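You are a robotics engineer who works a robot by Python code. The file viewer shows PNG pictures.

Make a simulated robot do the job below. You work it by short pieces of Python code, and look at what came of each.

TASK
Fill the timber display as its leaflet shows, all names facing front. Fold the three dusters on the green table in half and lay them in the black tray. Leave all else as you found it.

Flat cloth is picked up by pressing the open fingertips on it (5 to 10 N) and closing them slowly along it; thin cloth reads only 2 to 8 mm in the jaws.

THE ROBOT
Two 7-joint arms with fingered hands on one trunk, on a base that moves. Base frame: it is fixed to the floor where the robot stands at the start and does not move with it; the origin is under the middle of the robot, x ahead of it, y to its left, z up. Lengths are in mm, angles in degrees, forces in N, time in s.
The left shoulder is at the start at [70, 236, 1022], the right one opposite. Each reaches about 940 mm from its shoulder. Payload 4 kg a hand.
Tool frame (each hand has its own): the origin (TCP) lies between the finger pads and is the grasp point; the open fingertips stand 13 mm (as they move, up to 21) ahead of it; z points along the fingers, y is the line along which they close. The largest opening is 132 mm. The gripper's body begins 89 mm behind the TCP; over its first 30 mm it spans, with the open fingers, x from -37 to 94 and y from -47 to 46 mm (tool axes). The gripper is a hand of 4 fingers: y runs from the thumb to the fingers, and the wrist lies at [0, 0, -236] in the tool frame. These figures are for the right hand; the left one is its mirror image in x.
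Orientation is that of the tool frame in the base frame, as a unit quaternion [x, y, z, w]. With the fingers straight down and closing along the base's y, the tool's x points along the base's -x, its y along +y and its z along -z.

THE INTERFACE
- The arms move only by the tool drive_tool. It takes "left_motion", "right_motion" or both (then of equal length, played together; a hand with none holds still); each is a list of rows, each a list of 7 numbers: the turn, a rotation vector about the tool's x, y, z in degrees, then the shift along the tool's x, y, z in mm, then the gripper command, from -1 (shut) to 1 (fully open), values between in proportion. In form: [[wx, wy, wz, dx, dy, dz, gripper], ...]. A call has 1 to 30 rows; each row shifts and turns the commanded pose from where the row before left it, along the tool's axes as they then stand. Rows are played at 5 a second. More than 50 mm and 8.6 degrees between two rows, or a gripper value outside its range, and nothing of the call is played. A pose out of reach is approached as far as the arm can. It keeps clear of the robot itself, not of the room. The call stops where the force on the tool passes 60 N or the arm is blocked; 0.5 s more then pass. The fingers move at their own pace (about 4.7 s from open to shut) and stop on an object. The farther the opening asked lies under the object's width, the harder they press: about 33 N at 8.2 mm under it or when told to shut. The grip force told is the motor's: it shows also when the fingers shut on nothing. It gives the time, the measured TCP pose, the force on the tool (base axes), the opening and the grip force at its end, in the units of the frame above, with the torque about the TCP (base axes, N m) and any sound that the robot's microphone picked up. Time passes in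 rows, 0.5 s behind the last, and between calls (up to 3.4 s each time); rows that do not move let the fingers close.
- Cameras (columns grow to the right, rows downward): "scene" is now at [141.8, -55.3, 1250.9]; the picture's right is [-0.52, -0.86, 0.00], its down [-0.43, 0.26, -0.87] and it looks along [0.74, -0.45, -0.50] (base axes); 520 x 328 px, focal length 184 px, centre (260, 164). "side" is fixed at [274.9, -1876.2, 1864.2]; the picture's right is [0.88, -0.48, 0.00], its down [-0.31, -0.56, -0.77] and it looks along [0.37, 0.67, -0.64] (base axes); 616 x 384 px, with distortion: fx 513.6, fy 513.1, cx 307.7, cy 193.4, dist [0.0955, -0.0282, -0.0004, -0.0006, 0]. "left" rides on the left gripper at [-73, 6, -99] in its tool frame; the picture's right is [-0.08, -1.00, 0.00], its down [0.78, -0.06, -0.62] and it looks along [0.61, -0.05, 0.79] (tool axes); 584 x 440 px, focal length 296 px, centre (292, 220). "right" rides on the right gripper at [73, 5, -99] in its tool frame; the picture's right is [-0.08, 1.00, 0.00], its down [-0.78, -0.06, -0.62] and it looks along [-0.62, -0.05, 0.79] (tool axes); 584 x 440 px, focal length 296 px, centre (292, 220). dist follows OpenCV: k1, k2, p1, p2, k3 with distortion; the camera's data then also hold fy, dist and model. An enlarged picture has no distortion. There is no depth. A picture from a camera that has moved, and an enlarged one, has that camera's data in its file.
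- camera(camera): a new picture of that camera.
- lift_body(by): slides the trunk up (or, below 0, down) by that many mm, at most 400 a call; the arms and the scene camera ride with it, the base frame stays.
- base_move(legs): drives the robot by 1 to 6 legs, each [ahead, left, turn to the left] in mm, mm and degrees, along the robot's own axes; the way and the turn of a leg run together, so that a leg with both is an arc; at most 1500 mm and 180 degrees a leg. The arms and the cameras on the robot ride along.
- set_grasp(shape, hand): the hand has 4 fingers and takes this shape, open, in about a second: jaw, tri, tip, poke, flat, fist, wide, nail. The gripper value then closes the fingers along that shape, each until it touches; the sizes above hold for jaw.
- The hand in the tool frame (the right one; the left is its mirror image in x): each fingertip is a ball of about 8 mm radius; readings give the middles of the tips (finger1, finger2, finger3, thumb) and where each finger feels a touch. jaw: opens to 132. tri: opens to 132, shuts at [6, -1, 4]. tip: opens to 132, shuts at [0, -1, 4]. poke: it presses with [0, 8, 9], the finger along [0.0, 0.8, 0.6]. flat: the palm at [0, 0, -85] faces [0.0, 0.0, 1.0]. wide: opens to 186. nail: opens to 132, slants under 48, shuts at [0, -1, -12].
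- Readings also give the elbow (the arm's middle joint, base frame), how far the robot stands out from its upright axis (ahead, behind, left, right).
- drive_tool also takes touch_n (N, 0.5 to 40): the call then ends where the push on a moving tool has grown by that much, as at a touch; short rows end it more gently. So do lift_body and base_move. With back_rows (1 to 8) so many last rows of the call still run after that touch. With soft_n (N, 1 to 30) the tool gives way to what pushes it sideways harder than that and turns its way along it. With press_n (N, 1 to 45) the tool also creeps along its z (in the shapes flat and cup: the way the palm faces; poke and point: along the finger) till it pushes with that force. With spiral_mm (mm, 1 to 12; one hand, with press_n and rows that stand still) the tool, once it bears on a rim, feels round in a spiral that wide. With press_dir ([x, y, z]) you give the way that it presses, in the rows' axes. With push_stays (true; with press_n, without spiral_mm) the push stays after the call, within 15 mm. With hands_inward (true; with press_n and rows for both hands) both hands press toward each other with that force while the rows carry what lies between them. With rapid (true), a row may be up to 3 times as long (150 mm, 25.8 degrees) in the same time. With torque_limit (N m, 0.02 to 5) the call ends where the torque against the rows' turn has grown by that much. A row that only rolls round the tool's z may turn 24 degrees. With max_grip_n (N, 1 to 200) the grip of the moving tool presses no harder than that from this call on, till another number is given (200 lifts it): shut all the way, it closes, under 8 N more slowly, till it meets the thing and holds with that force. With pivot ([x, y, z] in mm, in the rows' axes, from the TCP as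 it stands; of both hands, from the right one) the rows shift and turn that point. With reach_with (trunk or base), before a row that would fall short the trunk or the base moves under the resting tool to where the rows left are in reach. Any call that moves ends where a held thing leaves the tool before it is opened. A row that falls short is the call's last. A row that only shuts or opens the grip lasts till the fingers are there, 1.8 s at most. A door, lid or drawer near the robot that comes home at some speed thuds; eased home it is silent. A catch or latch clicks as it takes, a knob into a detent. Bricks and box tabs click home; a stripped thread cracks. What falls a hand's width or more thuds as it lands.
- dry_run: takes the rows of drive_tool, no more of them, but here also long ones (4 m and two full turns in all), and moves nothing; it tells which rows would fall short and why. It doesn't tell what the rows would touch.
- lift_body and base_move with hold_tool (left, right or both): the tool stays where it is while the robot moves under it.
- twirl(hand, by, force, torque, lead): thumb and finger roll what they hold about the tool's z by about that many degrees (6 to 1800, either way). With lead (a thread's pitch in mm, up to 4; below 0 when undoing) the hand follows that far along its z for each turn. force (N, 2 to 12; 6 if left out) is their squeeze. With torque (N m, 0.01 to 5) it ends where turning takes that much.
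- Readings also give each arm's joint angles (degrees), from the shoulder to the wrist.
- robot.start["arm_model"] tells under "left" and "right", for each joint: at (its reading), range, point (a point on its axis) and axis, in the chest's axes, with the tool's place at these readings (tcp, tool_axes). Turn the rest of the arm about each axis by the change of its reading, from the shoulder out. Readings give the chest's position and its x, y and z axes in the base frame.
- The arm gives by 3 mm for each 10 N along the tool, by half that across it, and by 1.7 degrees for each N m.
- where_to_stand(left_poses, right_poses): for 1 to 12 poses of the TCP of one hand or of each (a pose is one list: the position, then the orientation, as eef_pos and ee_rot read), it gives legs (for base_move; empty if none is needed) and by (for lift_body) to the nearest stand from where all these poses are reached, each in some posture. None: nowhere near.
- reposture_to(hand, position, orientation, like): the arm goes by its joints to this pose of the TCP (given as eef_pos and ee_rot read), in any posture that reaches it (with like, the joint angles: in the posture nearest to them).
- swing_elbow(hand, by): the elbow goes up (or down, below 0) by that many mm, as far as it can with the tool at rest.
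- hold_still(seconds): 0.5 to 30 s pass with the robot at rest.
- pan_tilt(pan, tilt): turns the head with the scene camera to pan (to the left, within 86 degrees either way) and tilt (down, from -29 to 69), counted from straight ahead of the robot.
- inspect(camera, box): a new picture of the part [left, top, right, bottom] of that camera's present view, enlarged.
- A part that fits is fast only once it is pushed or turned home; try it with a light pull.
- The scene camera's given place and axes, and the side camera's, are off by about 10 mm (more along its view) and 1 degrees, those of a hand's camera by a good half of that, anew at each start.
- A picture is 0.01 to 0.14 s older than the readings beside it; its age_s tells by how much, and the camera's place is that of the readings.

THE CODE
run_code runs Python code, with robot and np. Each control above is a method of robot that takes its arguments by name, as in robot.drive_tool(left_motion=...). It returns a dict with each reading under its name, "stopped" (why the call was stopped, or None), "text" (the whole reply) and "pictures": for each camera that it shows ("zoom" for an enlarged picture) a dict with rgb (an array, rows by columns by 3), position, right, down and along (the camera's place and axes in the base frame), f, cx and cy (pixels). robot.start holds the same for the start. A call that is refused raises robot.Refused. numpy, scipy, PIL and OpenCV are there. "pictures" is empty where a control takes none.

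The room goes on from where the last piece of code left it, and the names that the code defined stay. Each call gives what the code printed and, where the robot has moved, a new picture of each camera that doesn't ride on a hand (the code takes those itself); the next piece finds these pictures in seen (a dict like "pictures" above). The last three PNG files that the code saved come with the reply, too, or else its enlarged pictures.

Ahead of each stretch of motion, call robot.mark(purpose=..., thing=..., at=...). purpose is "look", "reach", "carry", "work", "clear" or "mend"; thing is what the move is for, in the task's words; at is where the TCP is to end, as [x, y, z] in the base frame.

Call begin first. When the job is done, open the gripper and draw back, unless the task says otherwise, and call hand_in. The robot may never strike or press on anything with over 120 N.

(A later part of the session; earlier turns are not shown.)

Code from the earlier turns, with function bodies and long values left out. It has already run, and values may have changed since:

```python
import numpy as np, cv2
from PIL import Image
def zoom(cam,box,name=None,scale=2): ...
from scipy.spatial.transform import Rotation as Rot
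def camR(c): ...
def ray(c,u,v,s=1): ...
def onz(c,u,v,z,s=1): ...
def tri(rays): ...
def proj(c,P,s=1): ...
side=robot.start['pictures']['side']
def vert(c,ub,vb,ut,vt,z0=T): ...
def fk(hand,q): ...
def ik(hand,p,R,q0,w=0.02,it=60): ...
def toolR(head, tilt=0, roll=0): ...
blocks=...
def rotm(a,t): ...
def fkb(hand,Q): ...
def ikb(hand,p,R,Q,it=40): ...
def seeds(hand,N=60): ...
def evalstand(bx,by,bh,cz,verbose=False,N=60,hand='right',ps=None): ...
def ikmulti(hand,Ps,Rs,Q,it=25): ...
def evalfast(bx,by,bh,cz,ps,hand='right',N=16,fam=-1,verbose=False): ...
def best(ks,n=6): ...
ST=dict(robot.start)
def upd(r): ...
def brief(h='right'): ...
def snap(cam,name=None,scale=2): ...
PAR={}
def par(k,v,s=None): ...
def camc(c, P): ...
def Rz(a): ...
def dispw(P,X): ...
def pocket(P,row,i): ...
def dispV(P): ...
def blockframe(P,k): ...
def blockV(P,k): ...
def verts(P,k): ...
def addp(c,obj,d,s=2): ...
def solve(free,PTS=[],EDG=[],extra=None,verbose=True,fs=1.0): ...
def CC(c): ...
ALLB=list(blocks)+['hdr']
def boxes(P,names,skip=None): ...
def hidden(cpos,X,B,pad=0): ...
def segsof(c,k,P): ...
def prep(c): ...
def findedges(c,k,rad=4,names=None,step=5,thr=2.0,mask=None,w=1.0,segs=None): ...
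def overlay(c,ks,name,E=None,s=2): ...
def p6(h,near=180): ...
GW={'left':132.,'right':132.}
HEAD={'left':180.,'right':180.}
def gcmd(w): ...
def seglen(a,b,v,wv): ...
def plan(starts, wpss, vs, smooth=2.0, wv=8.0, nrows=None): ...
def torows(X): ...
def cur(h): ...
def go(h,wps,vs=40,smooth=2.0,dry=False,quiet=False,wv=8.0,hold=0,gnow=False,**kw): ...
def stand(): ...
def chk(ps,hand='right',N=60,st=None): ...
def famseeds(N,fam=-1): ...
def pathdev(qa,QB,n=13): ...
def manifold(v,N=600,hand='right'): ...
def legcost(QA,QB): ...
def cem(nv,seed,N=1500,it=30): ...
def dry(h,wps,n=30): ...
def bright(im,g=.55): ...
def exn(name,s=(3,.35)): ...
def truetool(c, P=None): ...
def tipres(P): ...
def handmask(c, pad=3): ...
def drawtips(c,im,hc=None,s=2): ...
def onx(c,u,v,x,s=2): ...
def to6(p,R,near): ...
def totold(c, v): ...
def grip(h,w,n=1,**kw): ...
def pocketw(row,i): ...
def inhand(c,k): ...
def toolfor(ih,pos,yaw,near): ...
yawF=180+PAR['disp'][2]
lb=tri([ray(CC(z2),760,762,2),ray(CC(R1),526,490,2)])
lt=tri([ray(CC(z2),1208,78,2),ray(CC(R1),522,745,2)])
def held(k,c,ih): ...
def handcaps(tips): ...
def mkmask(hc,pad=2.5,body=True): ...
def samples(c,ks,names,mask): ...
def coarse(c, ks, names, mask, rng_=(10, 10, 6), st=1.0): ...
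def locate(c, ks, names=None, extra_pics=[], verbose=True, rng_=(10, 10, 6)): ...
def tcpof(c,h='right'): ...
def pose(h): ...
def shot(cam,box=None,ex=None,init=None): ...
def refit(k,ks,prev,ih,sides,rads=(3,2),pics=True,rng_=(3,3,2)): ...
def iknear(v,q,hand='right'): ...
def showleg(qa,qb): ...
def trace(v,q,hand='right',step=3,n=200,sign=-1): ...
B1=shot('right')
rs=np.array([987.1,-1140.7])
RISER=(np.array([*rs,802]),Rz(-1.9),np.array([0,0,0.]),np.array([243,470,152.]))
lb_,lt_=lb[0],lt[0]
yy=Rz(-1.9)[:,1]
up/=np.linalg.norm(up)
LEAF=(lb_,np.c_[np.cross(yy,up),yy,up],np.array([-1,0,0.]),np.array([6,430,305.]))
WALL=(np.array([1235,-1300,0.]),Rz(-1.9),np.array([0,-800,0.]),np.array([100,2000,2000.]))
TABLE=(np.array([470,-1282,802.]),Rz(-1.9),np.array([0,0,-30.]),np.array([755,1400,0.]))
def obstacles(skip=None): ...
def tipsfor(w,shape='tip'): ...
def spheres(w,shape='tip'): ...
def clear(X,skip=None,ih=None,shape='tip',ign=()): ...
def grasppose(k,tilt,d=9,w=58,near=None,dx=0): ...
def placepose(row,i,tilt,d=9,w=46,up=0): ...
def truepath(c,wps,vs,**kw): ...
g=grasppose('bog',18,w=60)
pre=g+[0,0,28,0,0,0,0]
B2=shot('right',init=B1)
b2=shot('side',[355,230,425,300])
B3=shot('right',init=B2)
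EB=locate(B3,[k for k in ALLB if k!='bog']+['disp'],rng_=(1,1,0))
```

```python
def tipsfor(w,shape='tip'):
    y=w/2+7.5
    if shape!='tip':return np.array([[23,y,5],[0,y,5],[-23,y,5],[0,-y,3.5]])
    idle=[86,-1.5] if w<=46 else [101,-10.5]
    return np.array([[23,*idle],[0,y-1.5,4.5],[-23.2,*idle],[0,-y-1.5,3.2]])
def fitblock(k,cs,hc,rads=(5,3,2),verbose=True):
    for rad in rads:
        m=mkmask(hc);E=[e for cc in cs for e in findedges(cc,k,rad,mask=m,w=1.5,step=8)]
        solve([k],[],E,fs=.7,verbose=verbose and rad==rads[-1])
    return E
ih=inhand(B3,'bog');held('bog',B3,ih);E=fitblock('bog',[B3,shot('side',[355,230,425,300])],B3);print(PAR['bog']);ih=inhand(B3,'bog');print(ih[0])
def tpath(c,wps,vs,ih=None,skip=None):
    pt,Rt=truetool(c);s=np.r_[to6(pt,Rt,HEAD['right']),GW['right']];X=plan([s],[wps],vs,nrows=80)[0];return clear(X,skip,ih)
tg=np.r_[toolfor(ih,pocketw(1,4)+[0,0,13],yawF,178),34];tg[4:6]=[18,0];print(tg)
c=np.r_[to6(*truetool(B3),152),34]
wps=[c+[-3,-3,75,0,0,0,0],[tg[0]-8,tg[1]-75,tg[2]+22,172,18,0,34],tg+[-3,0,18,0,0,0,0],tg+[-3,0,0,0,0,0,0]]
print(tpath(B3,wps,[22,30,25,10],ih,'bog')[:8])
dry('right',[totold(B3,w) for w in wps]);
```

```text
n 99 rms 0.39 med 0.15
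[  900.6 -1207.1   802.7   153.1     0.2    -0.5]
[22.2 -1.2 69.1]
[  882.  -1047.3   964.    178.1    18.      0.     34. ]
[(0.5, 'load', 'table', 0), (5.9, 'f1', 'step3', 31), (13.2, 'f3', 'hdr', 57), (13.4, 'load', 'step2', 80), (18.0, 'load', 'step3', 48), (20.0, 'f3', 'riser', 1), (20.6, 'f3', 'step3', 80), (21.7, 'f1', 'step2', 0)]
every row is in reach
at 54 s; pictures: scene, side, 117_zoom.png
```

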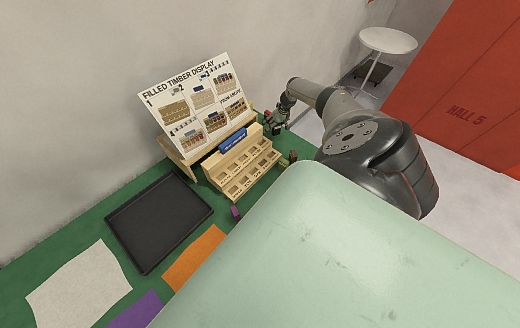

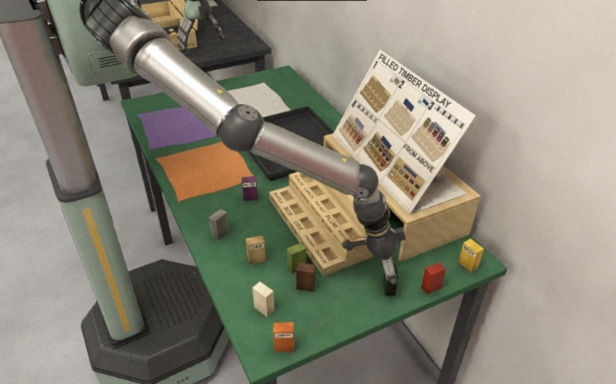

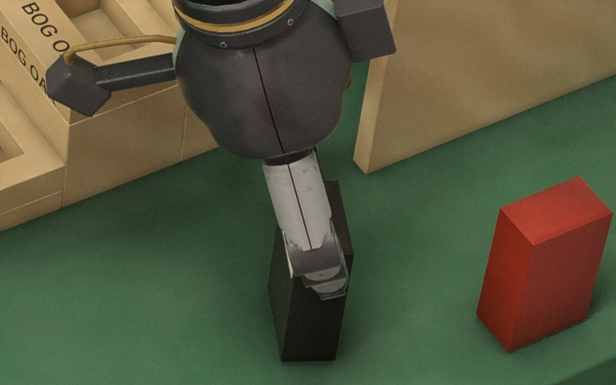

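```python
wps[0]=c+[-6,-3,100,0,0,0,0]
print(tpath(B3,wps,[22,30,25,10],ih,'bog')[:6])
robot.mark(purpose='carry',thing='BOG OAK block into its pocket',at=[882,-1047,938])
go('right',[totold(B3,w) for w in wps],[22,30,25,10])
print(ST['right_fingertips'])
def sidebox(p,hw=42):
    u,v=proj(CC(side),p)[0];return ('side',[u-hw,v-hw,u+hw,v+hw])
def others(k):return [x for x in ALLB if x!=k]+['disp']
def report(k,row,i):
    d=Rz(-PAR['disp'][2])@(PAR[k][:3]-pocketw(row,i));print(k,'off',d,'yaw %.1f'%(PAR[k][3]-yawF),'tilt',PAR[k][4:]);return d
B4=refit('bog',others('bog'),B3,ih,[sidebox(pocketw(1,4)+[0,0,40])],rads=(6,3,2),rng_=(10,10,6));report('bog',1,4);
```

```text
[(0.5, 'load', 'table', 0), (13.2, 'f3', 'hdr', 58), (13.4, 'load', 'step2', 80), (18.1, 'load', 'step3', 50), (20.0, 'f3', 'riser', 1), (20.6, 'f3', 'step3', 80)]
right t 57.7 rows 15 stop: None | at [  878.4 -1036.4   958.7   179.6    17.3     0.1] err [-0.2  0.9 -0.   0.3 -0.3  0.2] F [0.0, -0.1, -1.1] w 42.6 gf 17.2 q [ 28.  79. -47.  90. -54. -11.   3.]
   right_touch [None, [-0.4, 22.3, 4.1], None, [-0.6, -23.9, 2.8]]
[[22.4, 84.4, 1.8], [0.4, 27.0, 4.4], [-23.3, 78.7, 3.5], [0.3, -31.2, 3.5]]
n 151 rms 0.46 med 0.17
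coarse [0. 0. 0.] 7.6 3.2 ex [-6.89, 5.7, 0.61, 0.73, 0.87, -0.66] tool off [ 3.9 -9.2  5.5]
n 81 rms 0.35 med 0.16
bog off [ 1.   1.7 12.8] yaw 0.3 tilt [-0.  -0.2]
at 58 s; pictures: scene, side, a.png, b.png
```

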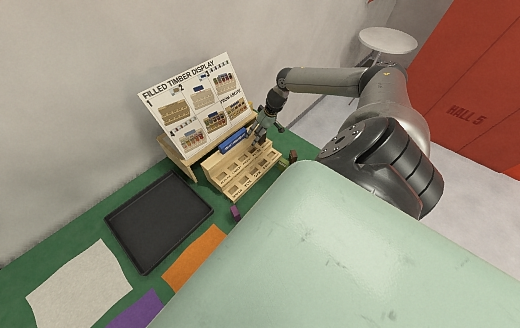

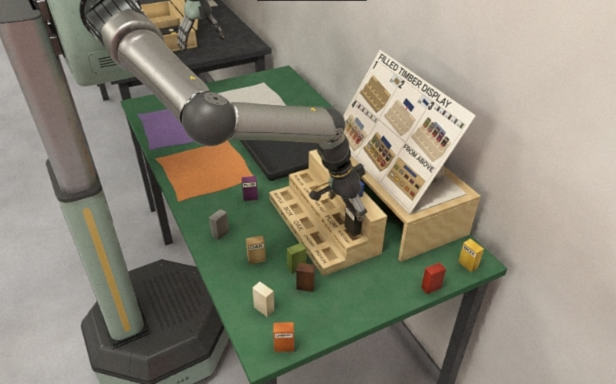

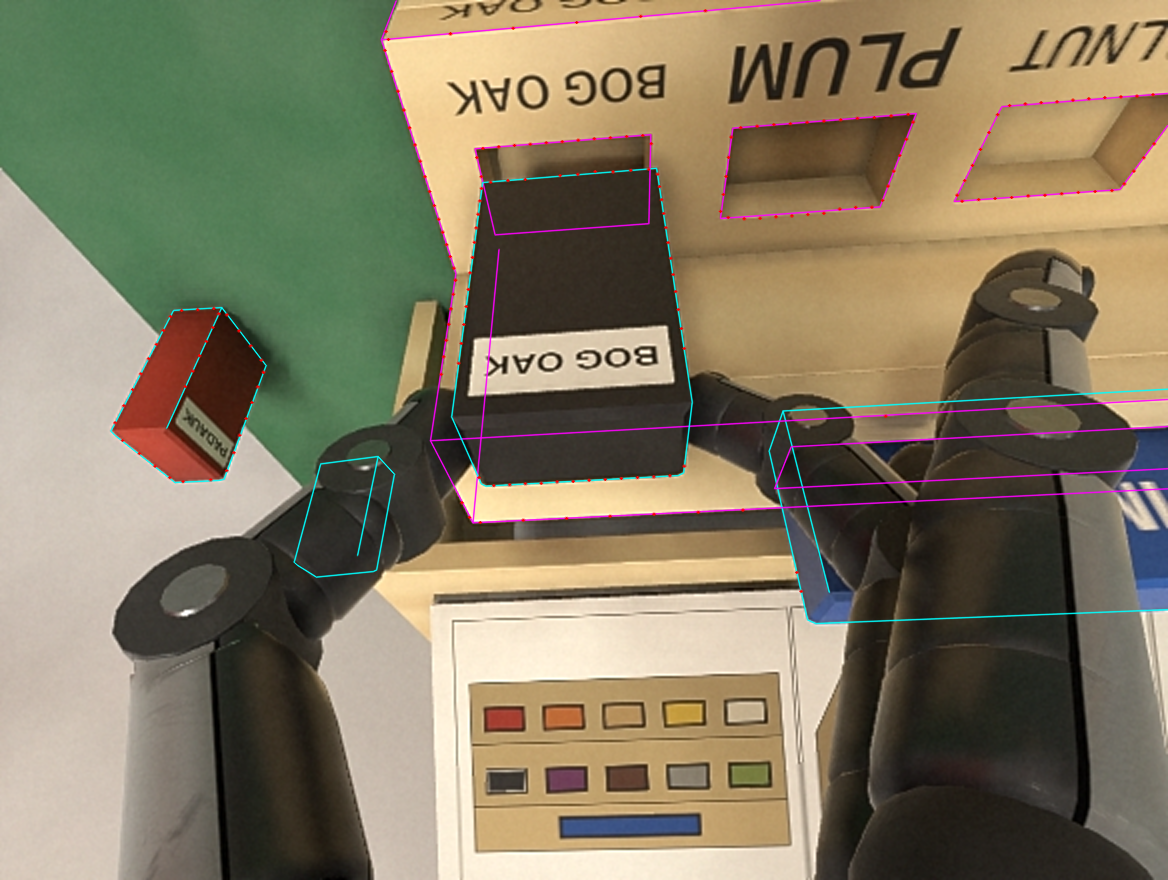

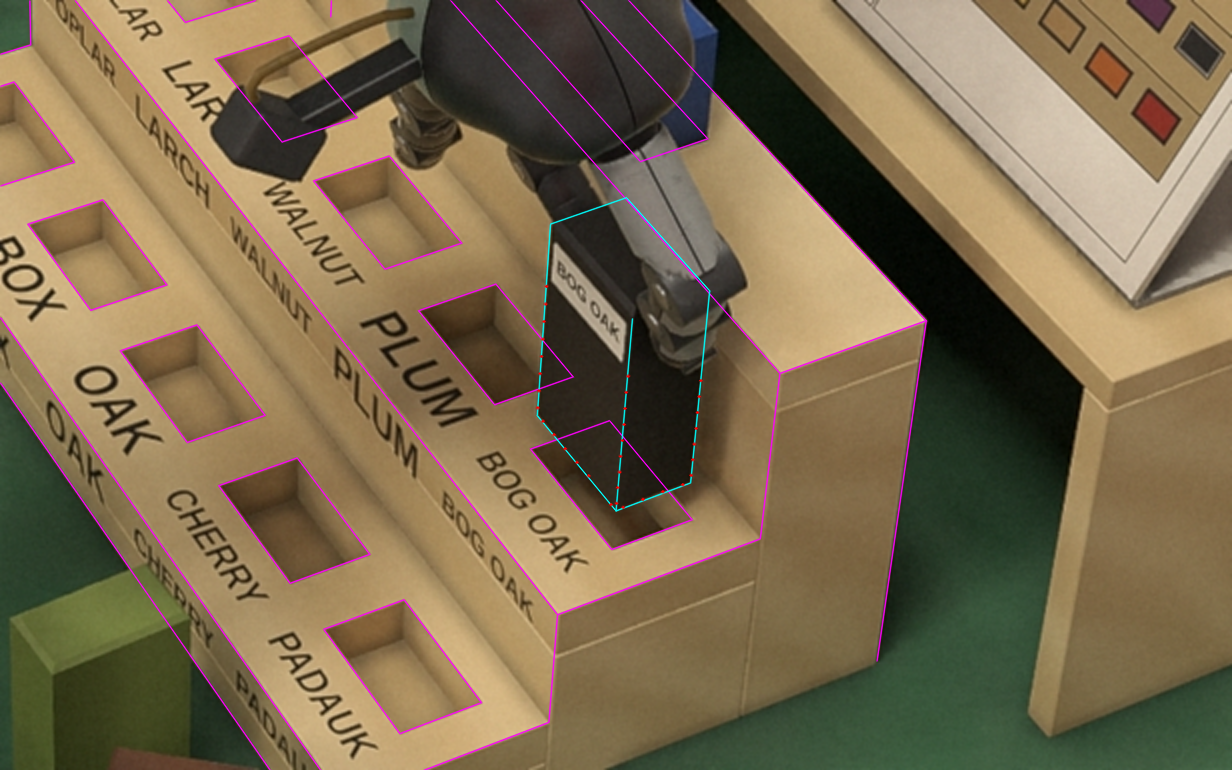

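```python
ih=inhand(B4,'bog');tg=totold(B4,toolfor(ih,pocketw(1,4)+[0,0,3],yawF,178))
go('right',[[*tg,34]],4,max_grip_n=8)
print(ST['right_fingertips'])
B5=refit('bog',others('bog'),B4,ih,[sidebox(pocketw(1,4)+[0,0,40])]);report('bog',1,4);
```

```text
right t 59.0 rows 5 stop: None | at [  877.  -1037.9   948.6   179.     17.2     0. ] err [-0.7  0.1 -0.3 -0.3  0.1 -0. ] F [0.0, -0.2, -0.8] w 41.8 gf 8.2 q [ 28.  78. -48.  89. -53. -11.   2.]
   right_touch [None, [-0.2, 22.6, 5.6], None, [-0.8, -22.6, 3.2]]
[[22.4, 84.4, 1.8], [0.2, 27.8, 4.5], [-23.1, 77.2, 4.2], [-0.1, -30.1, 3.2]]
n 149 rms 0.55 med 0.20
coarse [0. 0. 0.] 7.6 5.0 ex [-6.84, 5.65, 0.87, 0.73, 0.85, -0.67] tool off [ 4.  -9.2  5.2]
n 63 rms 0.38 med 0.17
bog off [-0.5  0.1  1.7] yaw -0.4 tilt [-0.5  0.3]
at 59 s; pictures: scene, side, a.png, b.png
```

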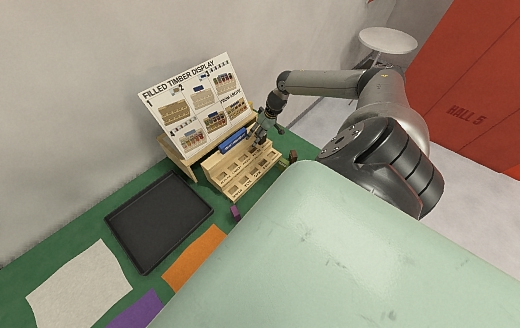

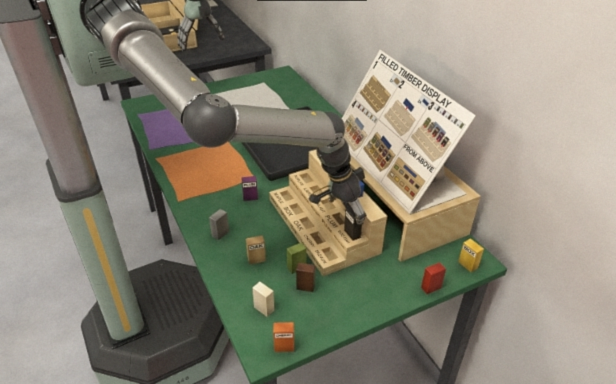

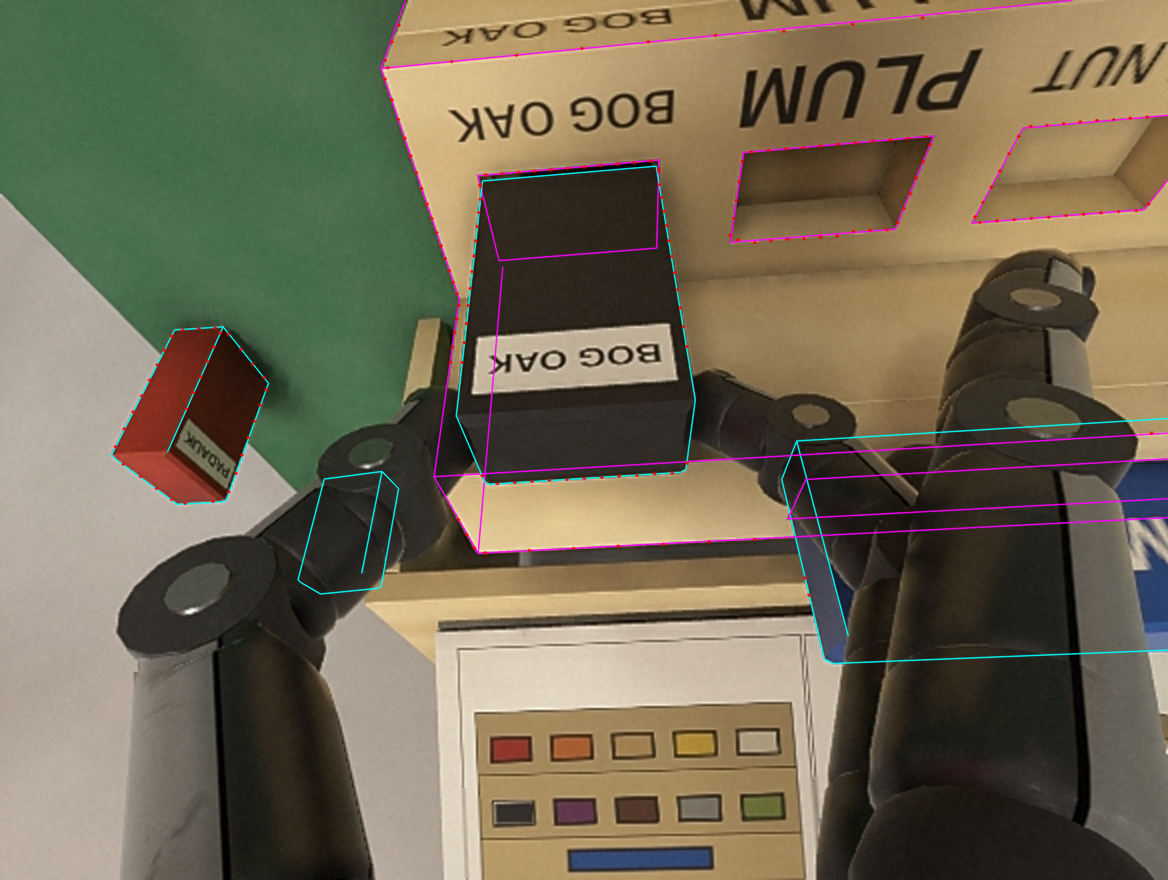

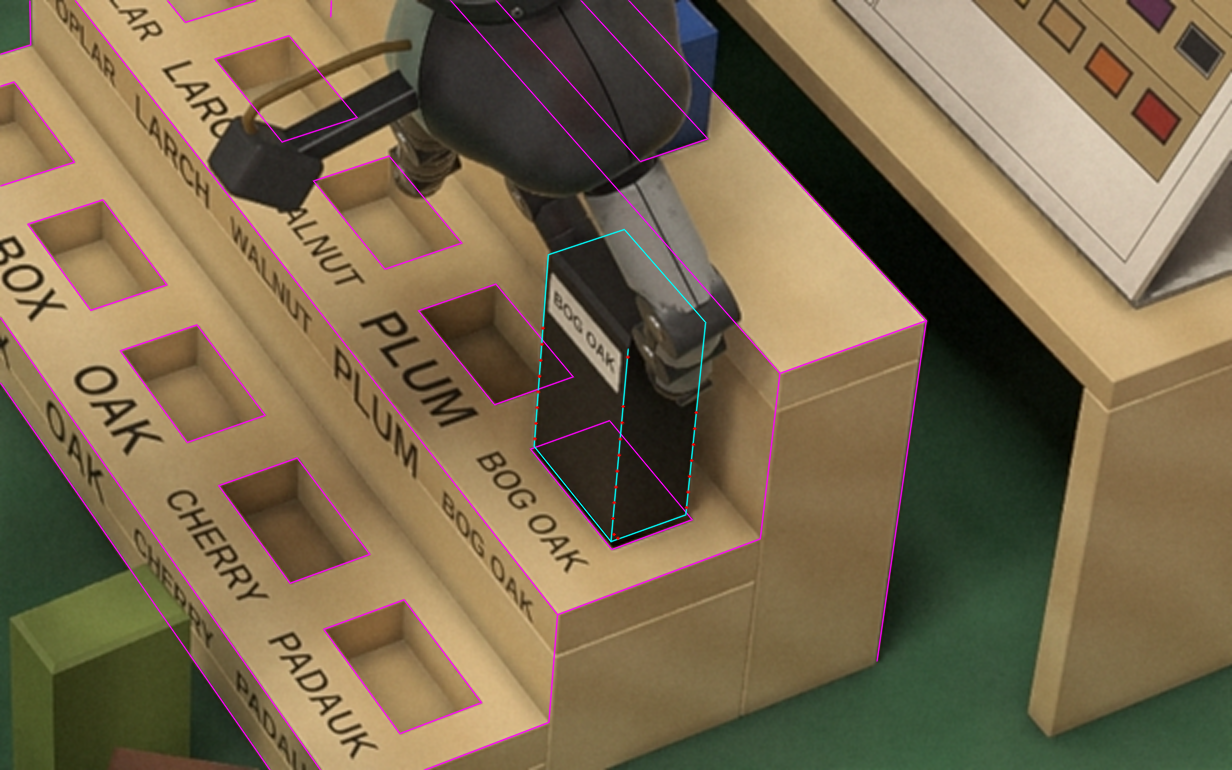

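```python
def toolfor2(ih,pos,lean,near):
    R=Rz(PAR['disp'][2])@Rot.from_euler('y',-lean,degrees=True).as_matrix()@Rz(180)@ih[1].T;return to6(np.array(pos)-R@ih[0],R,near)
ih=inhand(B5,'bog');pk=pocketw(1,4)
w1=toolfor2(ih,pk+[0,0,-2],1.0,178);w2=toolfor2(ih,pk+[.2,0,-7],2.6,178);w3=toolfor2(ih,pk+[.4,0,-17],2.8,178)
for w in (w1,w2,w3):
    f=w[:3]+toolR(*w[3:])@[-23.1,77.2,4.2];q=Rz(-PAR['disp'][2])@(f-dispw(PAR,[140.2,0,143.8])[0]);print(w,q[[0,2]])
z0=cur('right')[2]
go('right',[[*totold(B5,w),34] for w in (w1,w2,w3)],[2.5,2.5,3.5],smooth=1,touch_n=3)
print('down',z0-cur('right')[2],ST['right_fingertips'])
B6=refit('bog',others('bog'),B5,ih,[sidebox(pocketw(1,4)+[0,0,40])]);report('bog',1,4);
```

```text
[  879.8 -1047.9   950.1   178.2    19.2    -0.6] [-7.1  8.7]
[  877.9 -1047.9   945.    178.2    20.8    -0.6] [-9.1  4.2]
[  877.9 -1047.8   935.    178.2    21.     -0.6] [-9.1 -5.7]
right t 62.0 rows 8 stop: stopped in row 8 (right hand): the force on the tool changed by as much as was asked; the commanded pose now lies on the row's line, as far along as the tool got | at [  874.1 -1038.8   930.2   179.2    20.2    -0.6] err [ 0.3 -0.1  0.4 -0.1 -0.1 -0.1] F [-0.3, -0.2, 1.0] w 41.2 gf 8.5 q [ 23.  79. -49.  89. -44. -10.   1.]
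   right_touch [None, [-0.6, 22.8, 4.5], None, [-0.8, -23.3, 2.8]]
down 18.373175088171138 [[22.4, 84.4, 1.8], [0.2, 27.8, 4.5], [-23.1, 77.2, 4.2], [-0.1, -30.1, 3.2]]
n 148 rms 0.63 med 0.23
coarse [-1.  1.  0.] 7.5 4.7 ex [-7.0, 6.33, 1.32, 0.68, 0.85, -0.5] tool off [ 4.5 -9.5  5.6]
n 46 rms 0.33 med 0.18
bog off [  1.1  -0.4 -16. ] yaw -0.1 tilt [-0.2 -2.9]
at 62 s; pictures: scene, side, a.png, b.png
```

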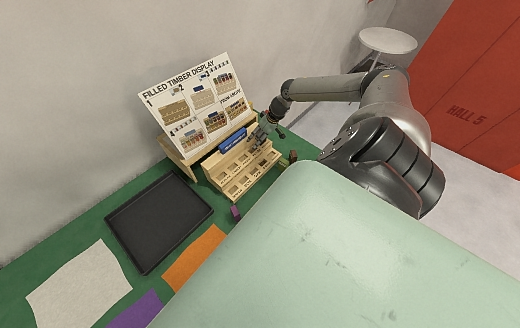

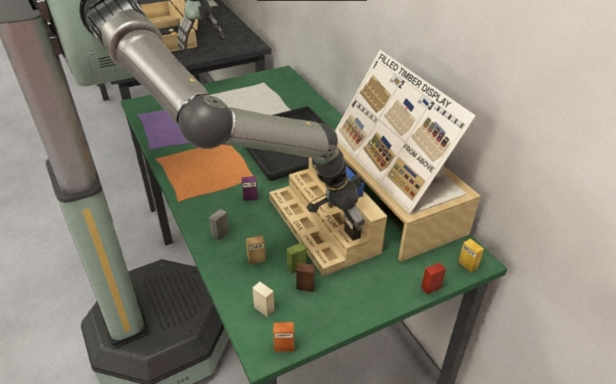

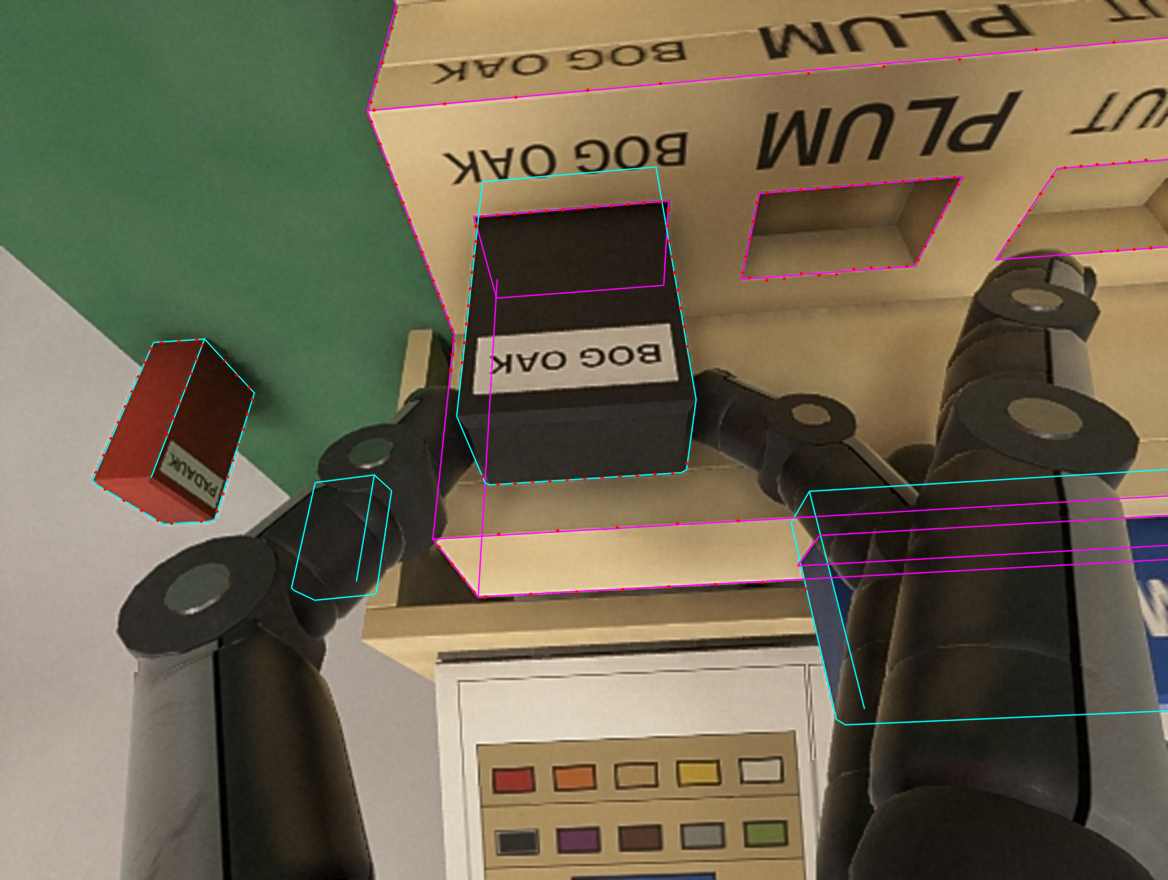

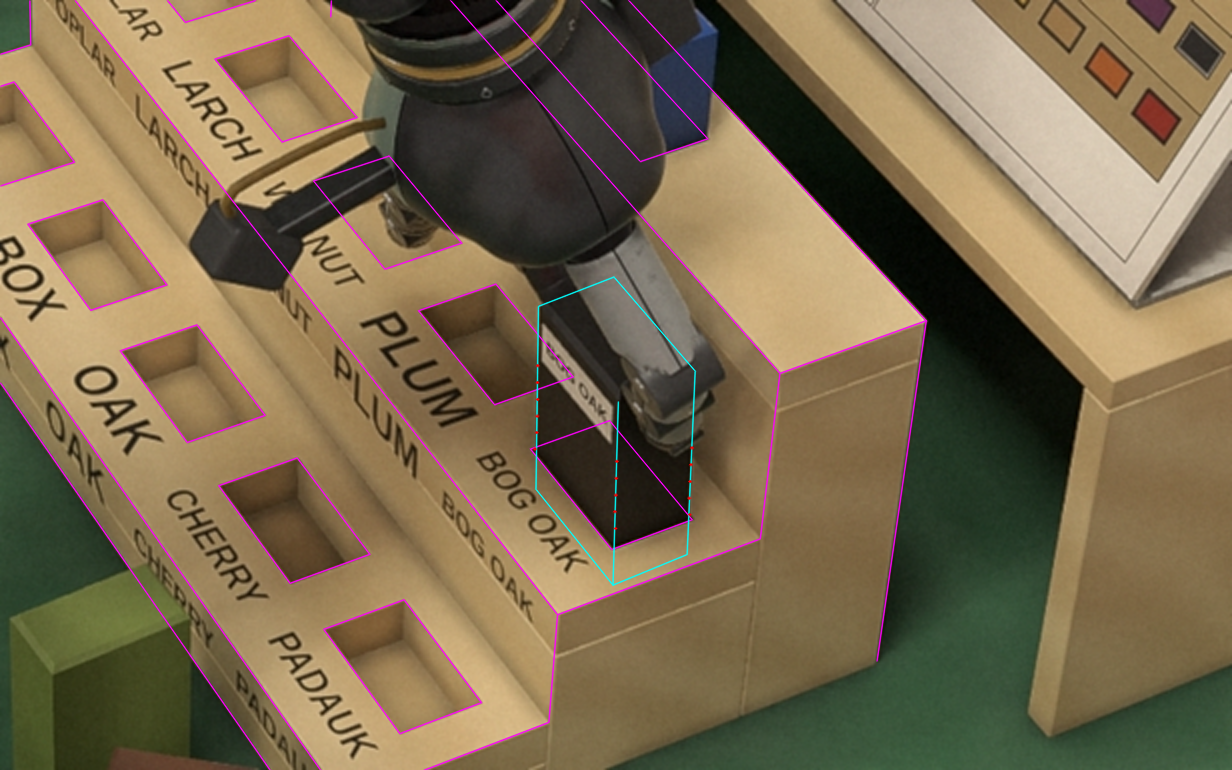

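```python
PAR['dd'][14]=16
def seat(k,row,i):PAR[k]=np.r_[pocketw(row,i)+[0,0,-16],yawF,0,0]
def placepose(row,i,tilt,d=9,w=46,up=0,dx=0,dy=0):
    R=toolR(yawF,tilt);return np.r_[pocketw(row,i)+[0,0,-16+PAR['bd'][2]-d+up]+Rz(yawF)@[dx,0,0]-R@[0,dy,4.3],yawF,tilt,0,w]
def grasppose(k,tilt,d=9,w=58,dx=0,dy=-1.5):
    x,y,a=PAR[k][:3] if len(PAR[k])==3 else PAR[k][[0,1,3]]
    R=toolR(a,tilt);return np.r_[np.array([x,y,PAR['T'][0]+PAR['bd'][2]-d])+Rz(a)@[dx,0,0]-R@[0,dy,4.3],a,tilt,0,w]
def tipsfor(w,shape='tip'):
    y=w/2+7.5
    if shape!='tip':return np.array([[23,y,5],[0,y,5],[-23,y,5],[0,-y,3.5]])
    i1,i3=([84,2],[77,4.2]) if w<=56 else ([101,-11],[101,-10])
    return np.array([[22.5,*i1],[0,y-1.5,4.5],[-23.2,*i3],[0,-y-1.5,3.2]])
print('thumb joints',onx(B6,371,453,10.3),onx(B6,198,589,10.9),'outer',onx(B6,318,470,10.3),onx(B6,118,622,10.9))
seat('bog',1,4)
for tl in (22,25,28):print(tl,clear([placepose(1,3,tl,dx=1.5,dy=-1.5,w=w) for w in(46,52)],'plum')[:4])
robot.mark(purpose='clear',thing='BOG OAK block',at=[862,-1045,975])
grip('right',54,2);
```

```text
thumb joints [ 10.3 -37.3 -17.4] [ 10.9 -53.6 -47.1] outer [ 10.3 -45.7 -21.4] [ 10.9 -62.2 -52.2]
22 [(0.1, 'f3', 'step3', 1), (2.0, 'thumb', 'bog', 1), (14.0, 'f3', 'hdr', 1), (21.5, 'f2', 'step3', 1)]
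25 [(0.6, 'f3', 'step3', 1), (1.9, 'thumb', 'bog', 1), (14.5, 'f3', 'hdr', 1), (21.5, 'f2', 'step3', 1)]
28 [(1.1, 'f3', 'step3', 0), (1.8, 'thumb', 'bog', 1), (15.0, 'f3', 'hdr', 0), (21.5, 'f2', 'step3', 1)]
right t 63.7 stop None w 53.6 gf 0.0 F [-0.4, -0.2, 0.4] tips [[23.3, 99.7, -9.5], [-0.7, 34.4, 4.9], [-23.2, 103.5, -12.6], [0.1, -35.5, 2.9]] []
at 64 s; pictures: scene, side
```

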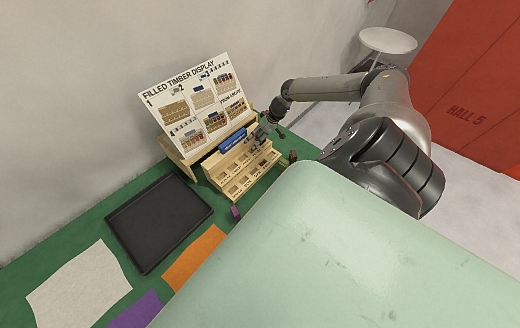

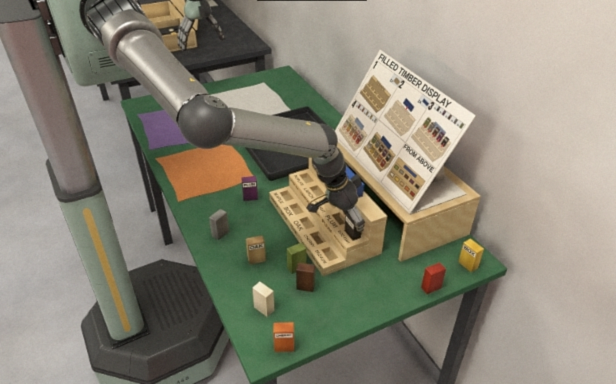

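```python
def unwrap(v,near):v=np.array(v,float);v[3]+=360*round((near-v[3])/360);return v
def truecur(c):
    # present true pose, by the offset seen in picture c
    pt,Rt=truetool(c);p,R=c['tcp'];M=Rt@R.T;pn,Rn=pose('right');return np.r_[to6(pt+(pn-p),M@Rn,HEAD['right']),GW['right']]
def tpath(c,wps,vs,ih=None,skip=None,shape='tip'):
    X=plan([truecur(c)],[wps],vs,nrows=90,wv=8.4)[0];return clear(X,skip,ih,shape)
def sidelook(k,hc,p,hw=38,name='b.png'):
    s_=shot(*sidebox(p,hw));Image.fromarray(drawtips(s_,overlay(s_,[k],None),hc)).save(name);return s_
def measure(prev,skip=None,rng_=(10,10,6),name='a.png'):
    c=shot('right',init=prev);E=locate(c,[k for k in ALLB if k!=skip]+['disp'],rng_=rng_)
    if name:Image.fromarray(drawtips(c,bright(overlay(c,ALLB+['disp'],None,E),.8))).save(name)
    return c
g=grasppose('plum',24,w=62,dx=2.5);c=truecur(B6)
wps=[c+[-6,0,30,0,0,0,0],[830,-980,985,195,22,0,60],[735,-730,945,245,24,0,62],g+[0,0,30,0,0,0,0]];vs=[12,30,42,22]
print(tpath(B6,wps+[g],vs+[10])[:6]);dry('right',[totold(B6,w) for w in wps+[g]])
```

```text
[(0.6, 'f3', 'step3', 0), (2.0, 'f2', 'bog', 8), (4.5, 'thumb', 'bog', 7), (7.2, 'f2', 'plum', 81), (7.2, 'thumb', 'plum', 82), (14.5, 'f3', 'hdr', 0)]
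every row is in reach
at 64 s; pictures: scene, side
```

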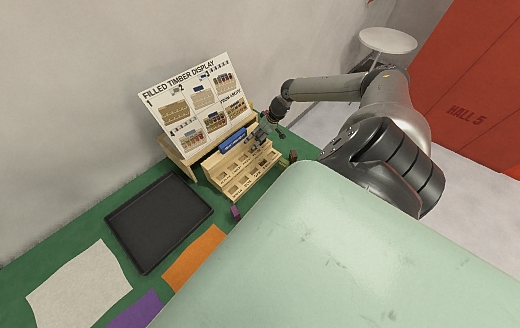

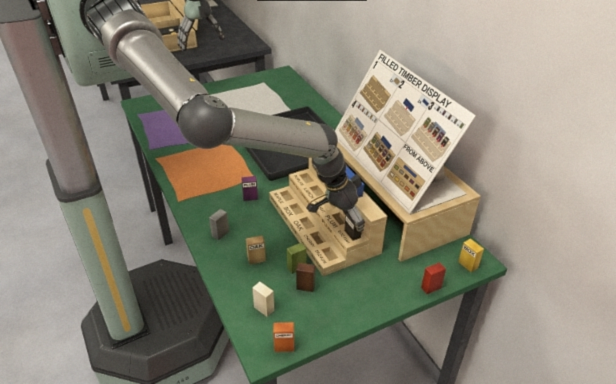

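```python
robot.mark(purpose='reach',thing='PLUM block',at=[round(x) for x in g[:3]])
go('right',[totold(B6,w) for w in wps],vs,wv=8.4)
P1=measure(B6,rng_=(12,12,8));print('err',to6(*truetool(P1),g[3])-wps[-1][:6],ST['right_fingertips'])
zoom(*sidebox(pocketw(1,4)+[0,0,30],60),'b.png');
```

```text
right t 68.2 rows 17 stop: None | at [ 720.4 -683.7  898.5  251.3   23.7   -0.7] err [-1.  -0.6 -1.4  0.1 -0.1 -0. ] F [-0.2, -0.1, -0.2] w 60.9 gf 0.0 q [ 17.  66. -57. 122. -48. -24. -43.]
n 112 rms 0.33 med 0.15
coarse [ 4. 10.  6.] 7.7 1.9 ex [-6.63, 0.31, -3.91, -0.91, 1.01, -0.34] tool off [ 6.5 -7.4  0. ]
err [ 1.1  1.5 -7.  -0.1 -1.2 -0.6] [[22.8, 102.3, -12.5], [0.2, 39.4, 5.1], [-23.2, 103.5, -12.6], [-0.4, -39.6, 3.2]]
at 68 s; pictures: scene, side, a.png, b.png
```

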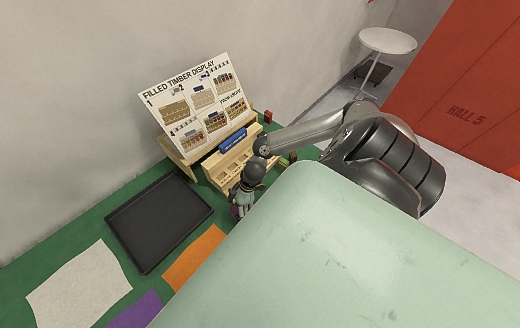

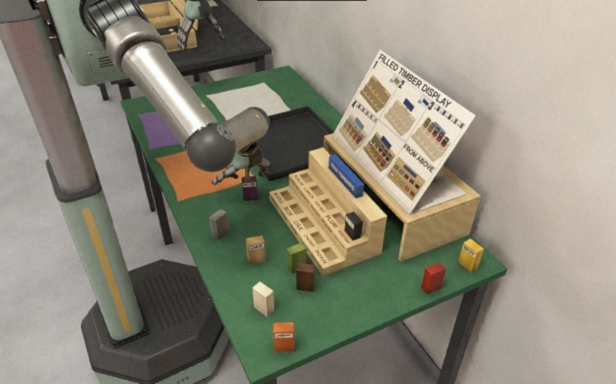

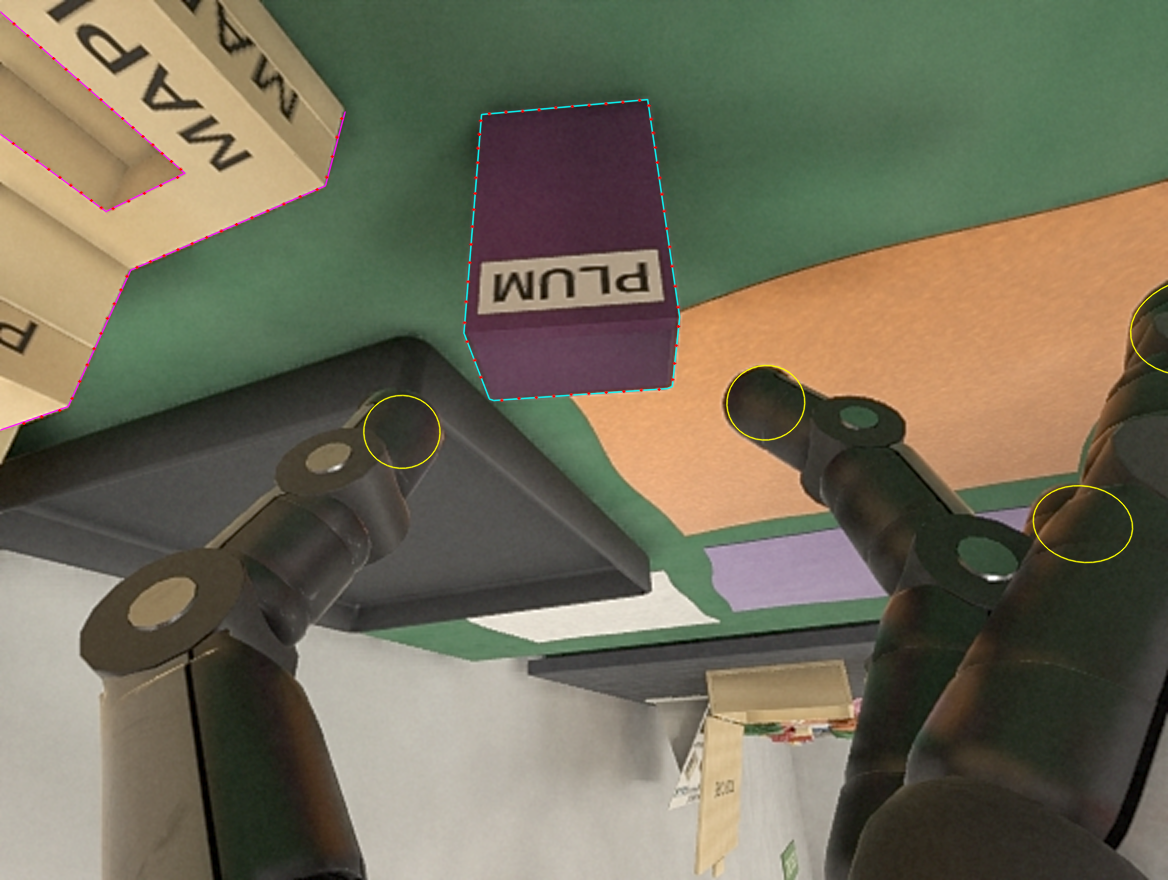

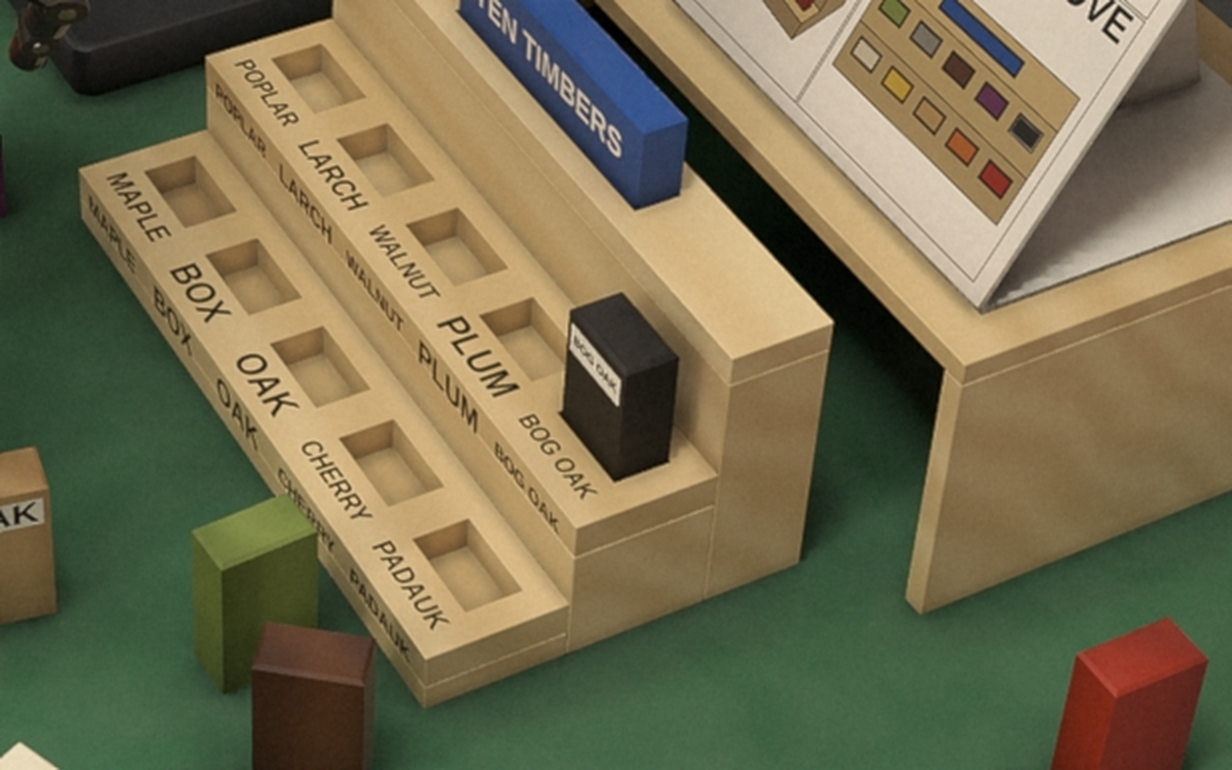

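```python
def pick(k,g,hp,force=10,tol=2.5):
    go('right',[totold(hp,g)],10,smooth=1.5)
    c=measure(hp,rng_=(3,3,4),name=None);e=to6(*truetool(c),g[3])-g[:6];print('grasp err',e)
    assert np.abs(e[:3]).max()<tol,'off'
    grip('right',34,2,max_grip_n=force)
    assert ST['right_gripper_force']>force*.5 and 38<ST['right_grip_width']<50
    c2=shot('right',init=c);ih=inhand(c2,k);held(k,c2,ih);E=fitblock(k,[c2],c2);ih=inhand(c2,k);print('in hand',ih[0],PAR[k])
    Image.fromarray(drawtips(c2,bright(overlay(c2,ALLB+['disp'],None,E),.8))).save('a.png')
    return c2,ih
P2,ih=pick('plum',g,P1)
```

```text
right t 69.3 rows 4 stop: None | at [ 718.6 -685.5  876.3  251.5   24.8   -0.2] err [-0.7 -0.3  0.9  0.1 -0.1 -0. ] F [-0.4, -0.3, -0.4] w 60.9 gf 0.0 q [ 15.  65. -58. 119. -42. -23. -48.]
n 114 rms 0.38 med 0.22
coarse [0. 1. 0.] 7.9 3.3 ex [-6.91, -0.22, -4.43, -0.88, 0.93, -0.24] tool off [ 6.3 -8.  -0.1]
grasp err [-0.9 -0.9  0.7  0.2 -0.1 -0. ]
right t 70.8 stop None w 42.0 gf 9.7 F [-0.4, -0.2, 0.0] tips [[22.6, 87.4, -1.5], [-0.6, 28.1, 5.4], [-22.9, 88.7, -1.4], [-0.1, -31.4, 3.0]] [('right_touch', [None, [-1.1, 21.6, 5.2], None, [0.8, -23.6, 3.3]])]
n 51 rms 0.30 med 0.17
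in hand [26.2 -1.1 68.8] [ 727.3 -690.2  802.4  250.1   -0.6   -0. ]
at 71 s; pictures: scene, side, a.png
```

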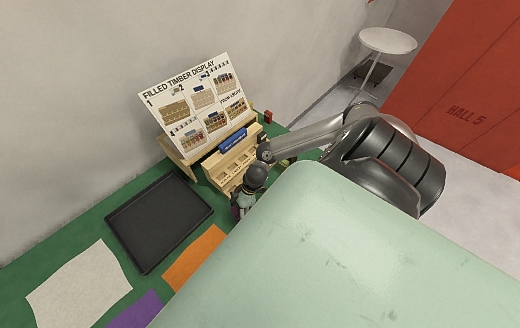

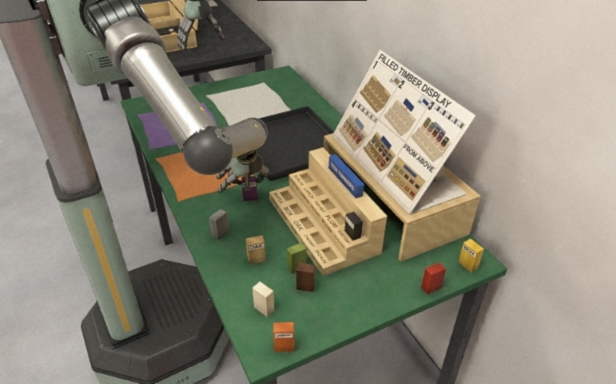

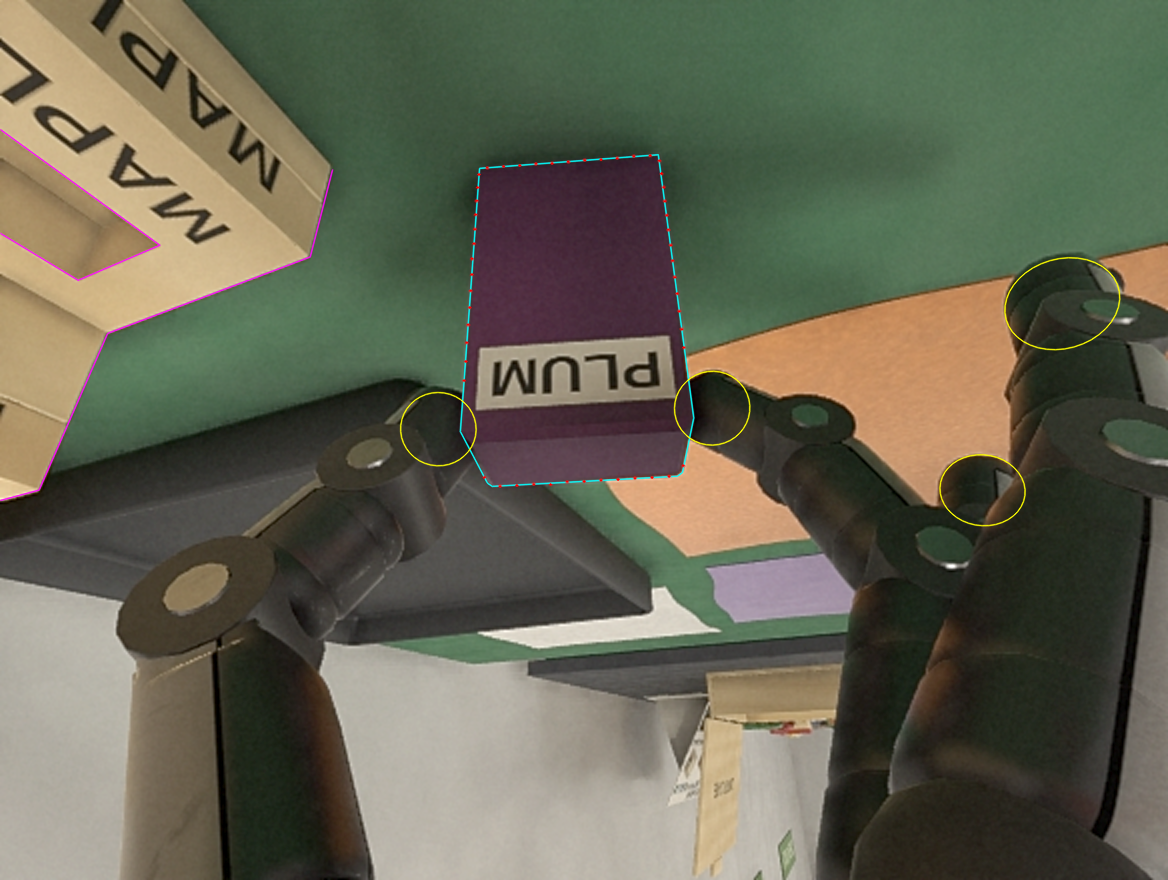

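```python
def carry(k,row,i,gp,ih,ref,via,vs,tilt,lift=70,run=True,hover=12,shape='tip'):
    c=truecur(gp);tg=np.r_[toolfor(ih,pocketw(row,i)+[0,0,hover],yawF,178),34];tg[4:6]=[tilt,0]
    tg[:3]=pocketw(row,i)+[0,0,hover]-toolR(*tg[3:6])@ih[0]
    wps=[c+[0,0,lift,0,0,0,0]]+[np.array(v,float) for v in via]+[tg+[-6,0,18,0,0,0,0],tg]
    cl=[x for x in tpath(gp,wps,vs,ih,k,shape) if x[2]!='table'];print(cl[:6])
    told=[totold(gp if j<=len(via)//2 else ref,w) for j,w in enumerate(wps)]
    r=dry('right',told+[told[-1]+[0,0,-30,0,0,0,0]])
    if not run or (cl and cl[0][0]<6) or 'every row' not in r['text']:return None
    robot.mark(purpose='carry',thing=NAME[k]+' block into its pocket',at=[round(x) for x in tg[:3]-[0,0,hover+16]])
    go('right',told,vs,wv=8.4);print(ST['right_fingertips'])
    c=refit(k,others(k),ref,ih,[sidebox(pocketw(row,i)+[0,0,40])],rads=(6,3,2),rng_=(8,8,6));report(k,row,i);return c
NAME={'bog':'BOG OAK','plum':'PLUM','walnut':'WALNUT','larch':'LARCH','poplar':'POPLAR','padauk':'PADAUK','cherry':'CHERRY','oak':'OAK','box':'BOX','maple':'MAPLE'}
P3=carry('plum',1,3,P2,ih,B5,[[800,-860,985,200,24,0,34]],[22,38,30,10],24)
```

```text
[(12.2, 'load', 'step2', 90), (15.0, 'load', 'step3', 90), (15.7, 'f3', 'hdr', 90), (17.4, 'thumb', 'bog', 90), (17.9, 'f3', 'step3', 90), (24.0, 'load', 'bog', 83)]
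every row is in reach
right t 75.5 rows 18 stop: None | at [ 876.1 -967.5  958.7  180.    23.5    0.1] err [ 0.1  0.7 -0.1  0.1  0.2  0.1] F [-0.5, -0.2, -0.5] w 42.0 gf 10.1 q [ 19.  81. -44. 104. -44. -20.   9.]
   right_touch [None, [-0.2, 22.3, 4.8], None, [0.2, -24.4, 2.6]]
[[22.1, 78.3, 4.1], [-0.6, 28.1, 5.4], [-23.1, 81.9, 2.2], [-0.1, -31.4, 3.0]]
n 225 rms 0.51 med 0.26
coarse [-1.  0.  0.] 7.5 3.1 ex [-6.66, 6.03, 2.35, 0.7, 0.81, -0.53] tool off [ 5.  -9.   5.3]
n 82 rms 0.34 med 0.28
plum off [ 1.3  1.  11.8] yaw 0.4 tilt [-0.2  0.7]
at 76 s; pictures: scene, side, a.png, b.png
```

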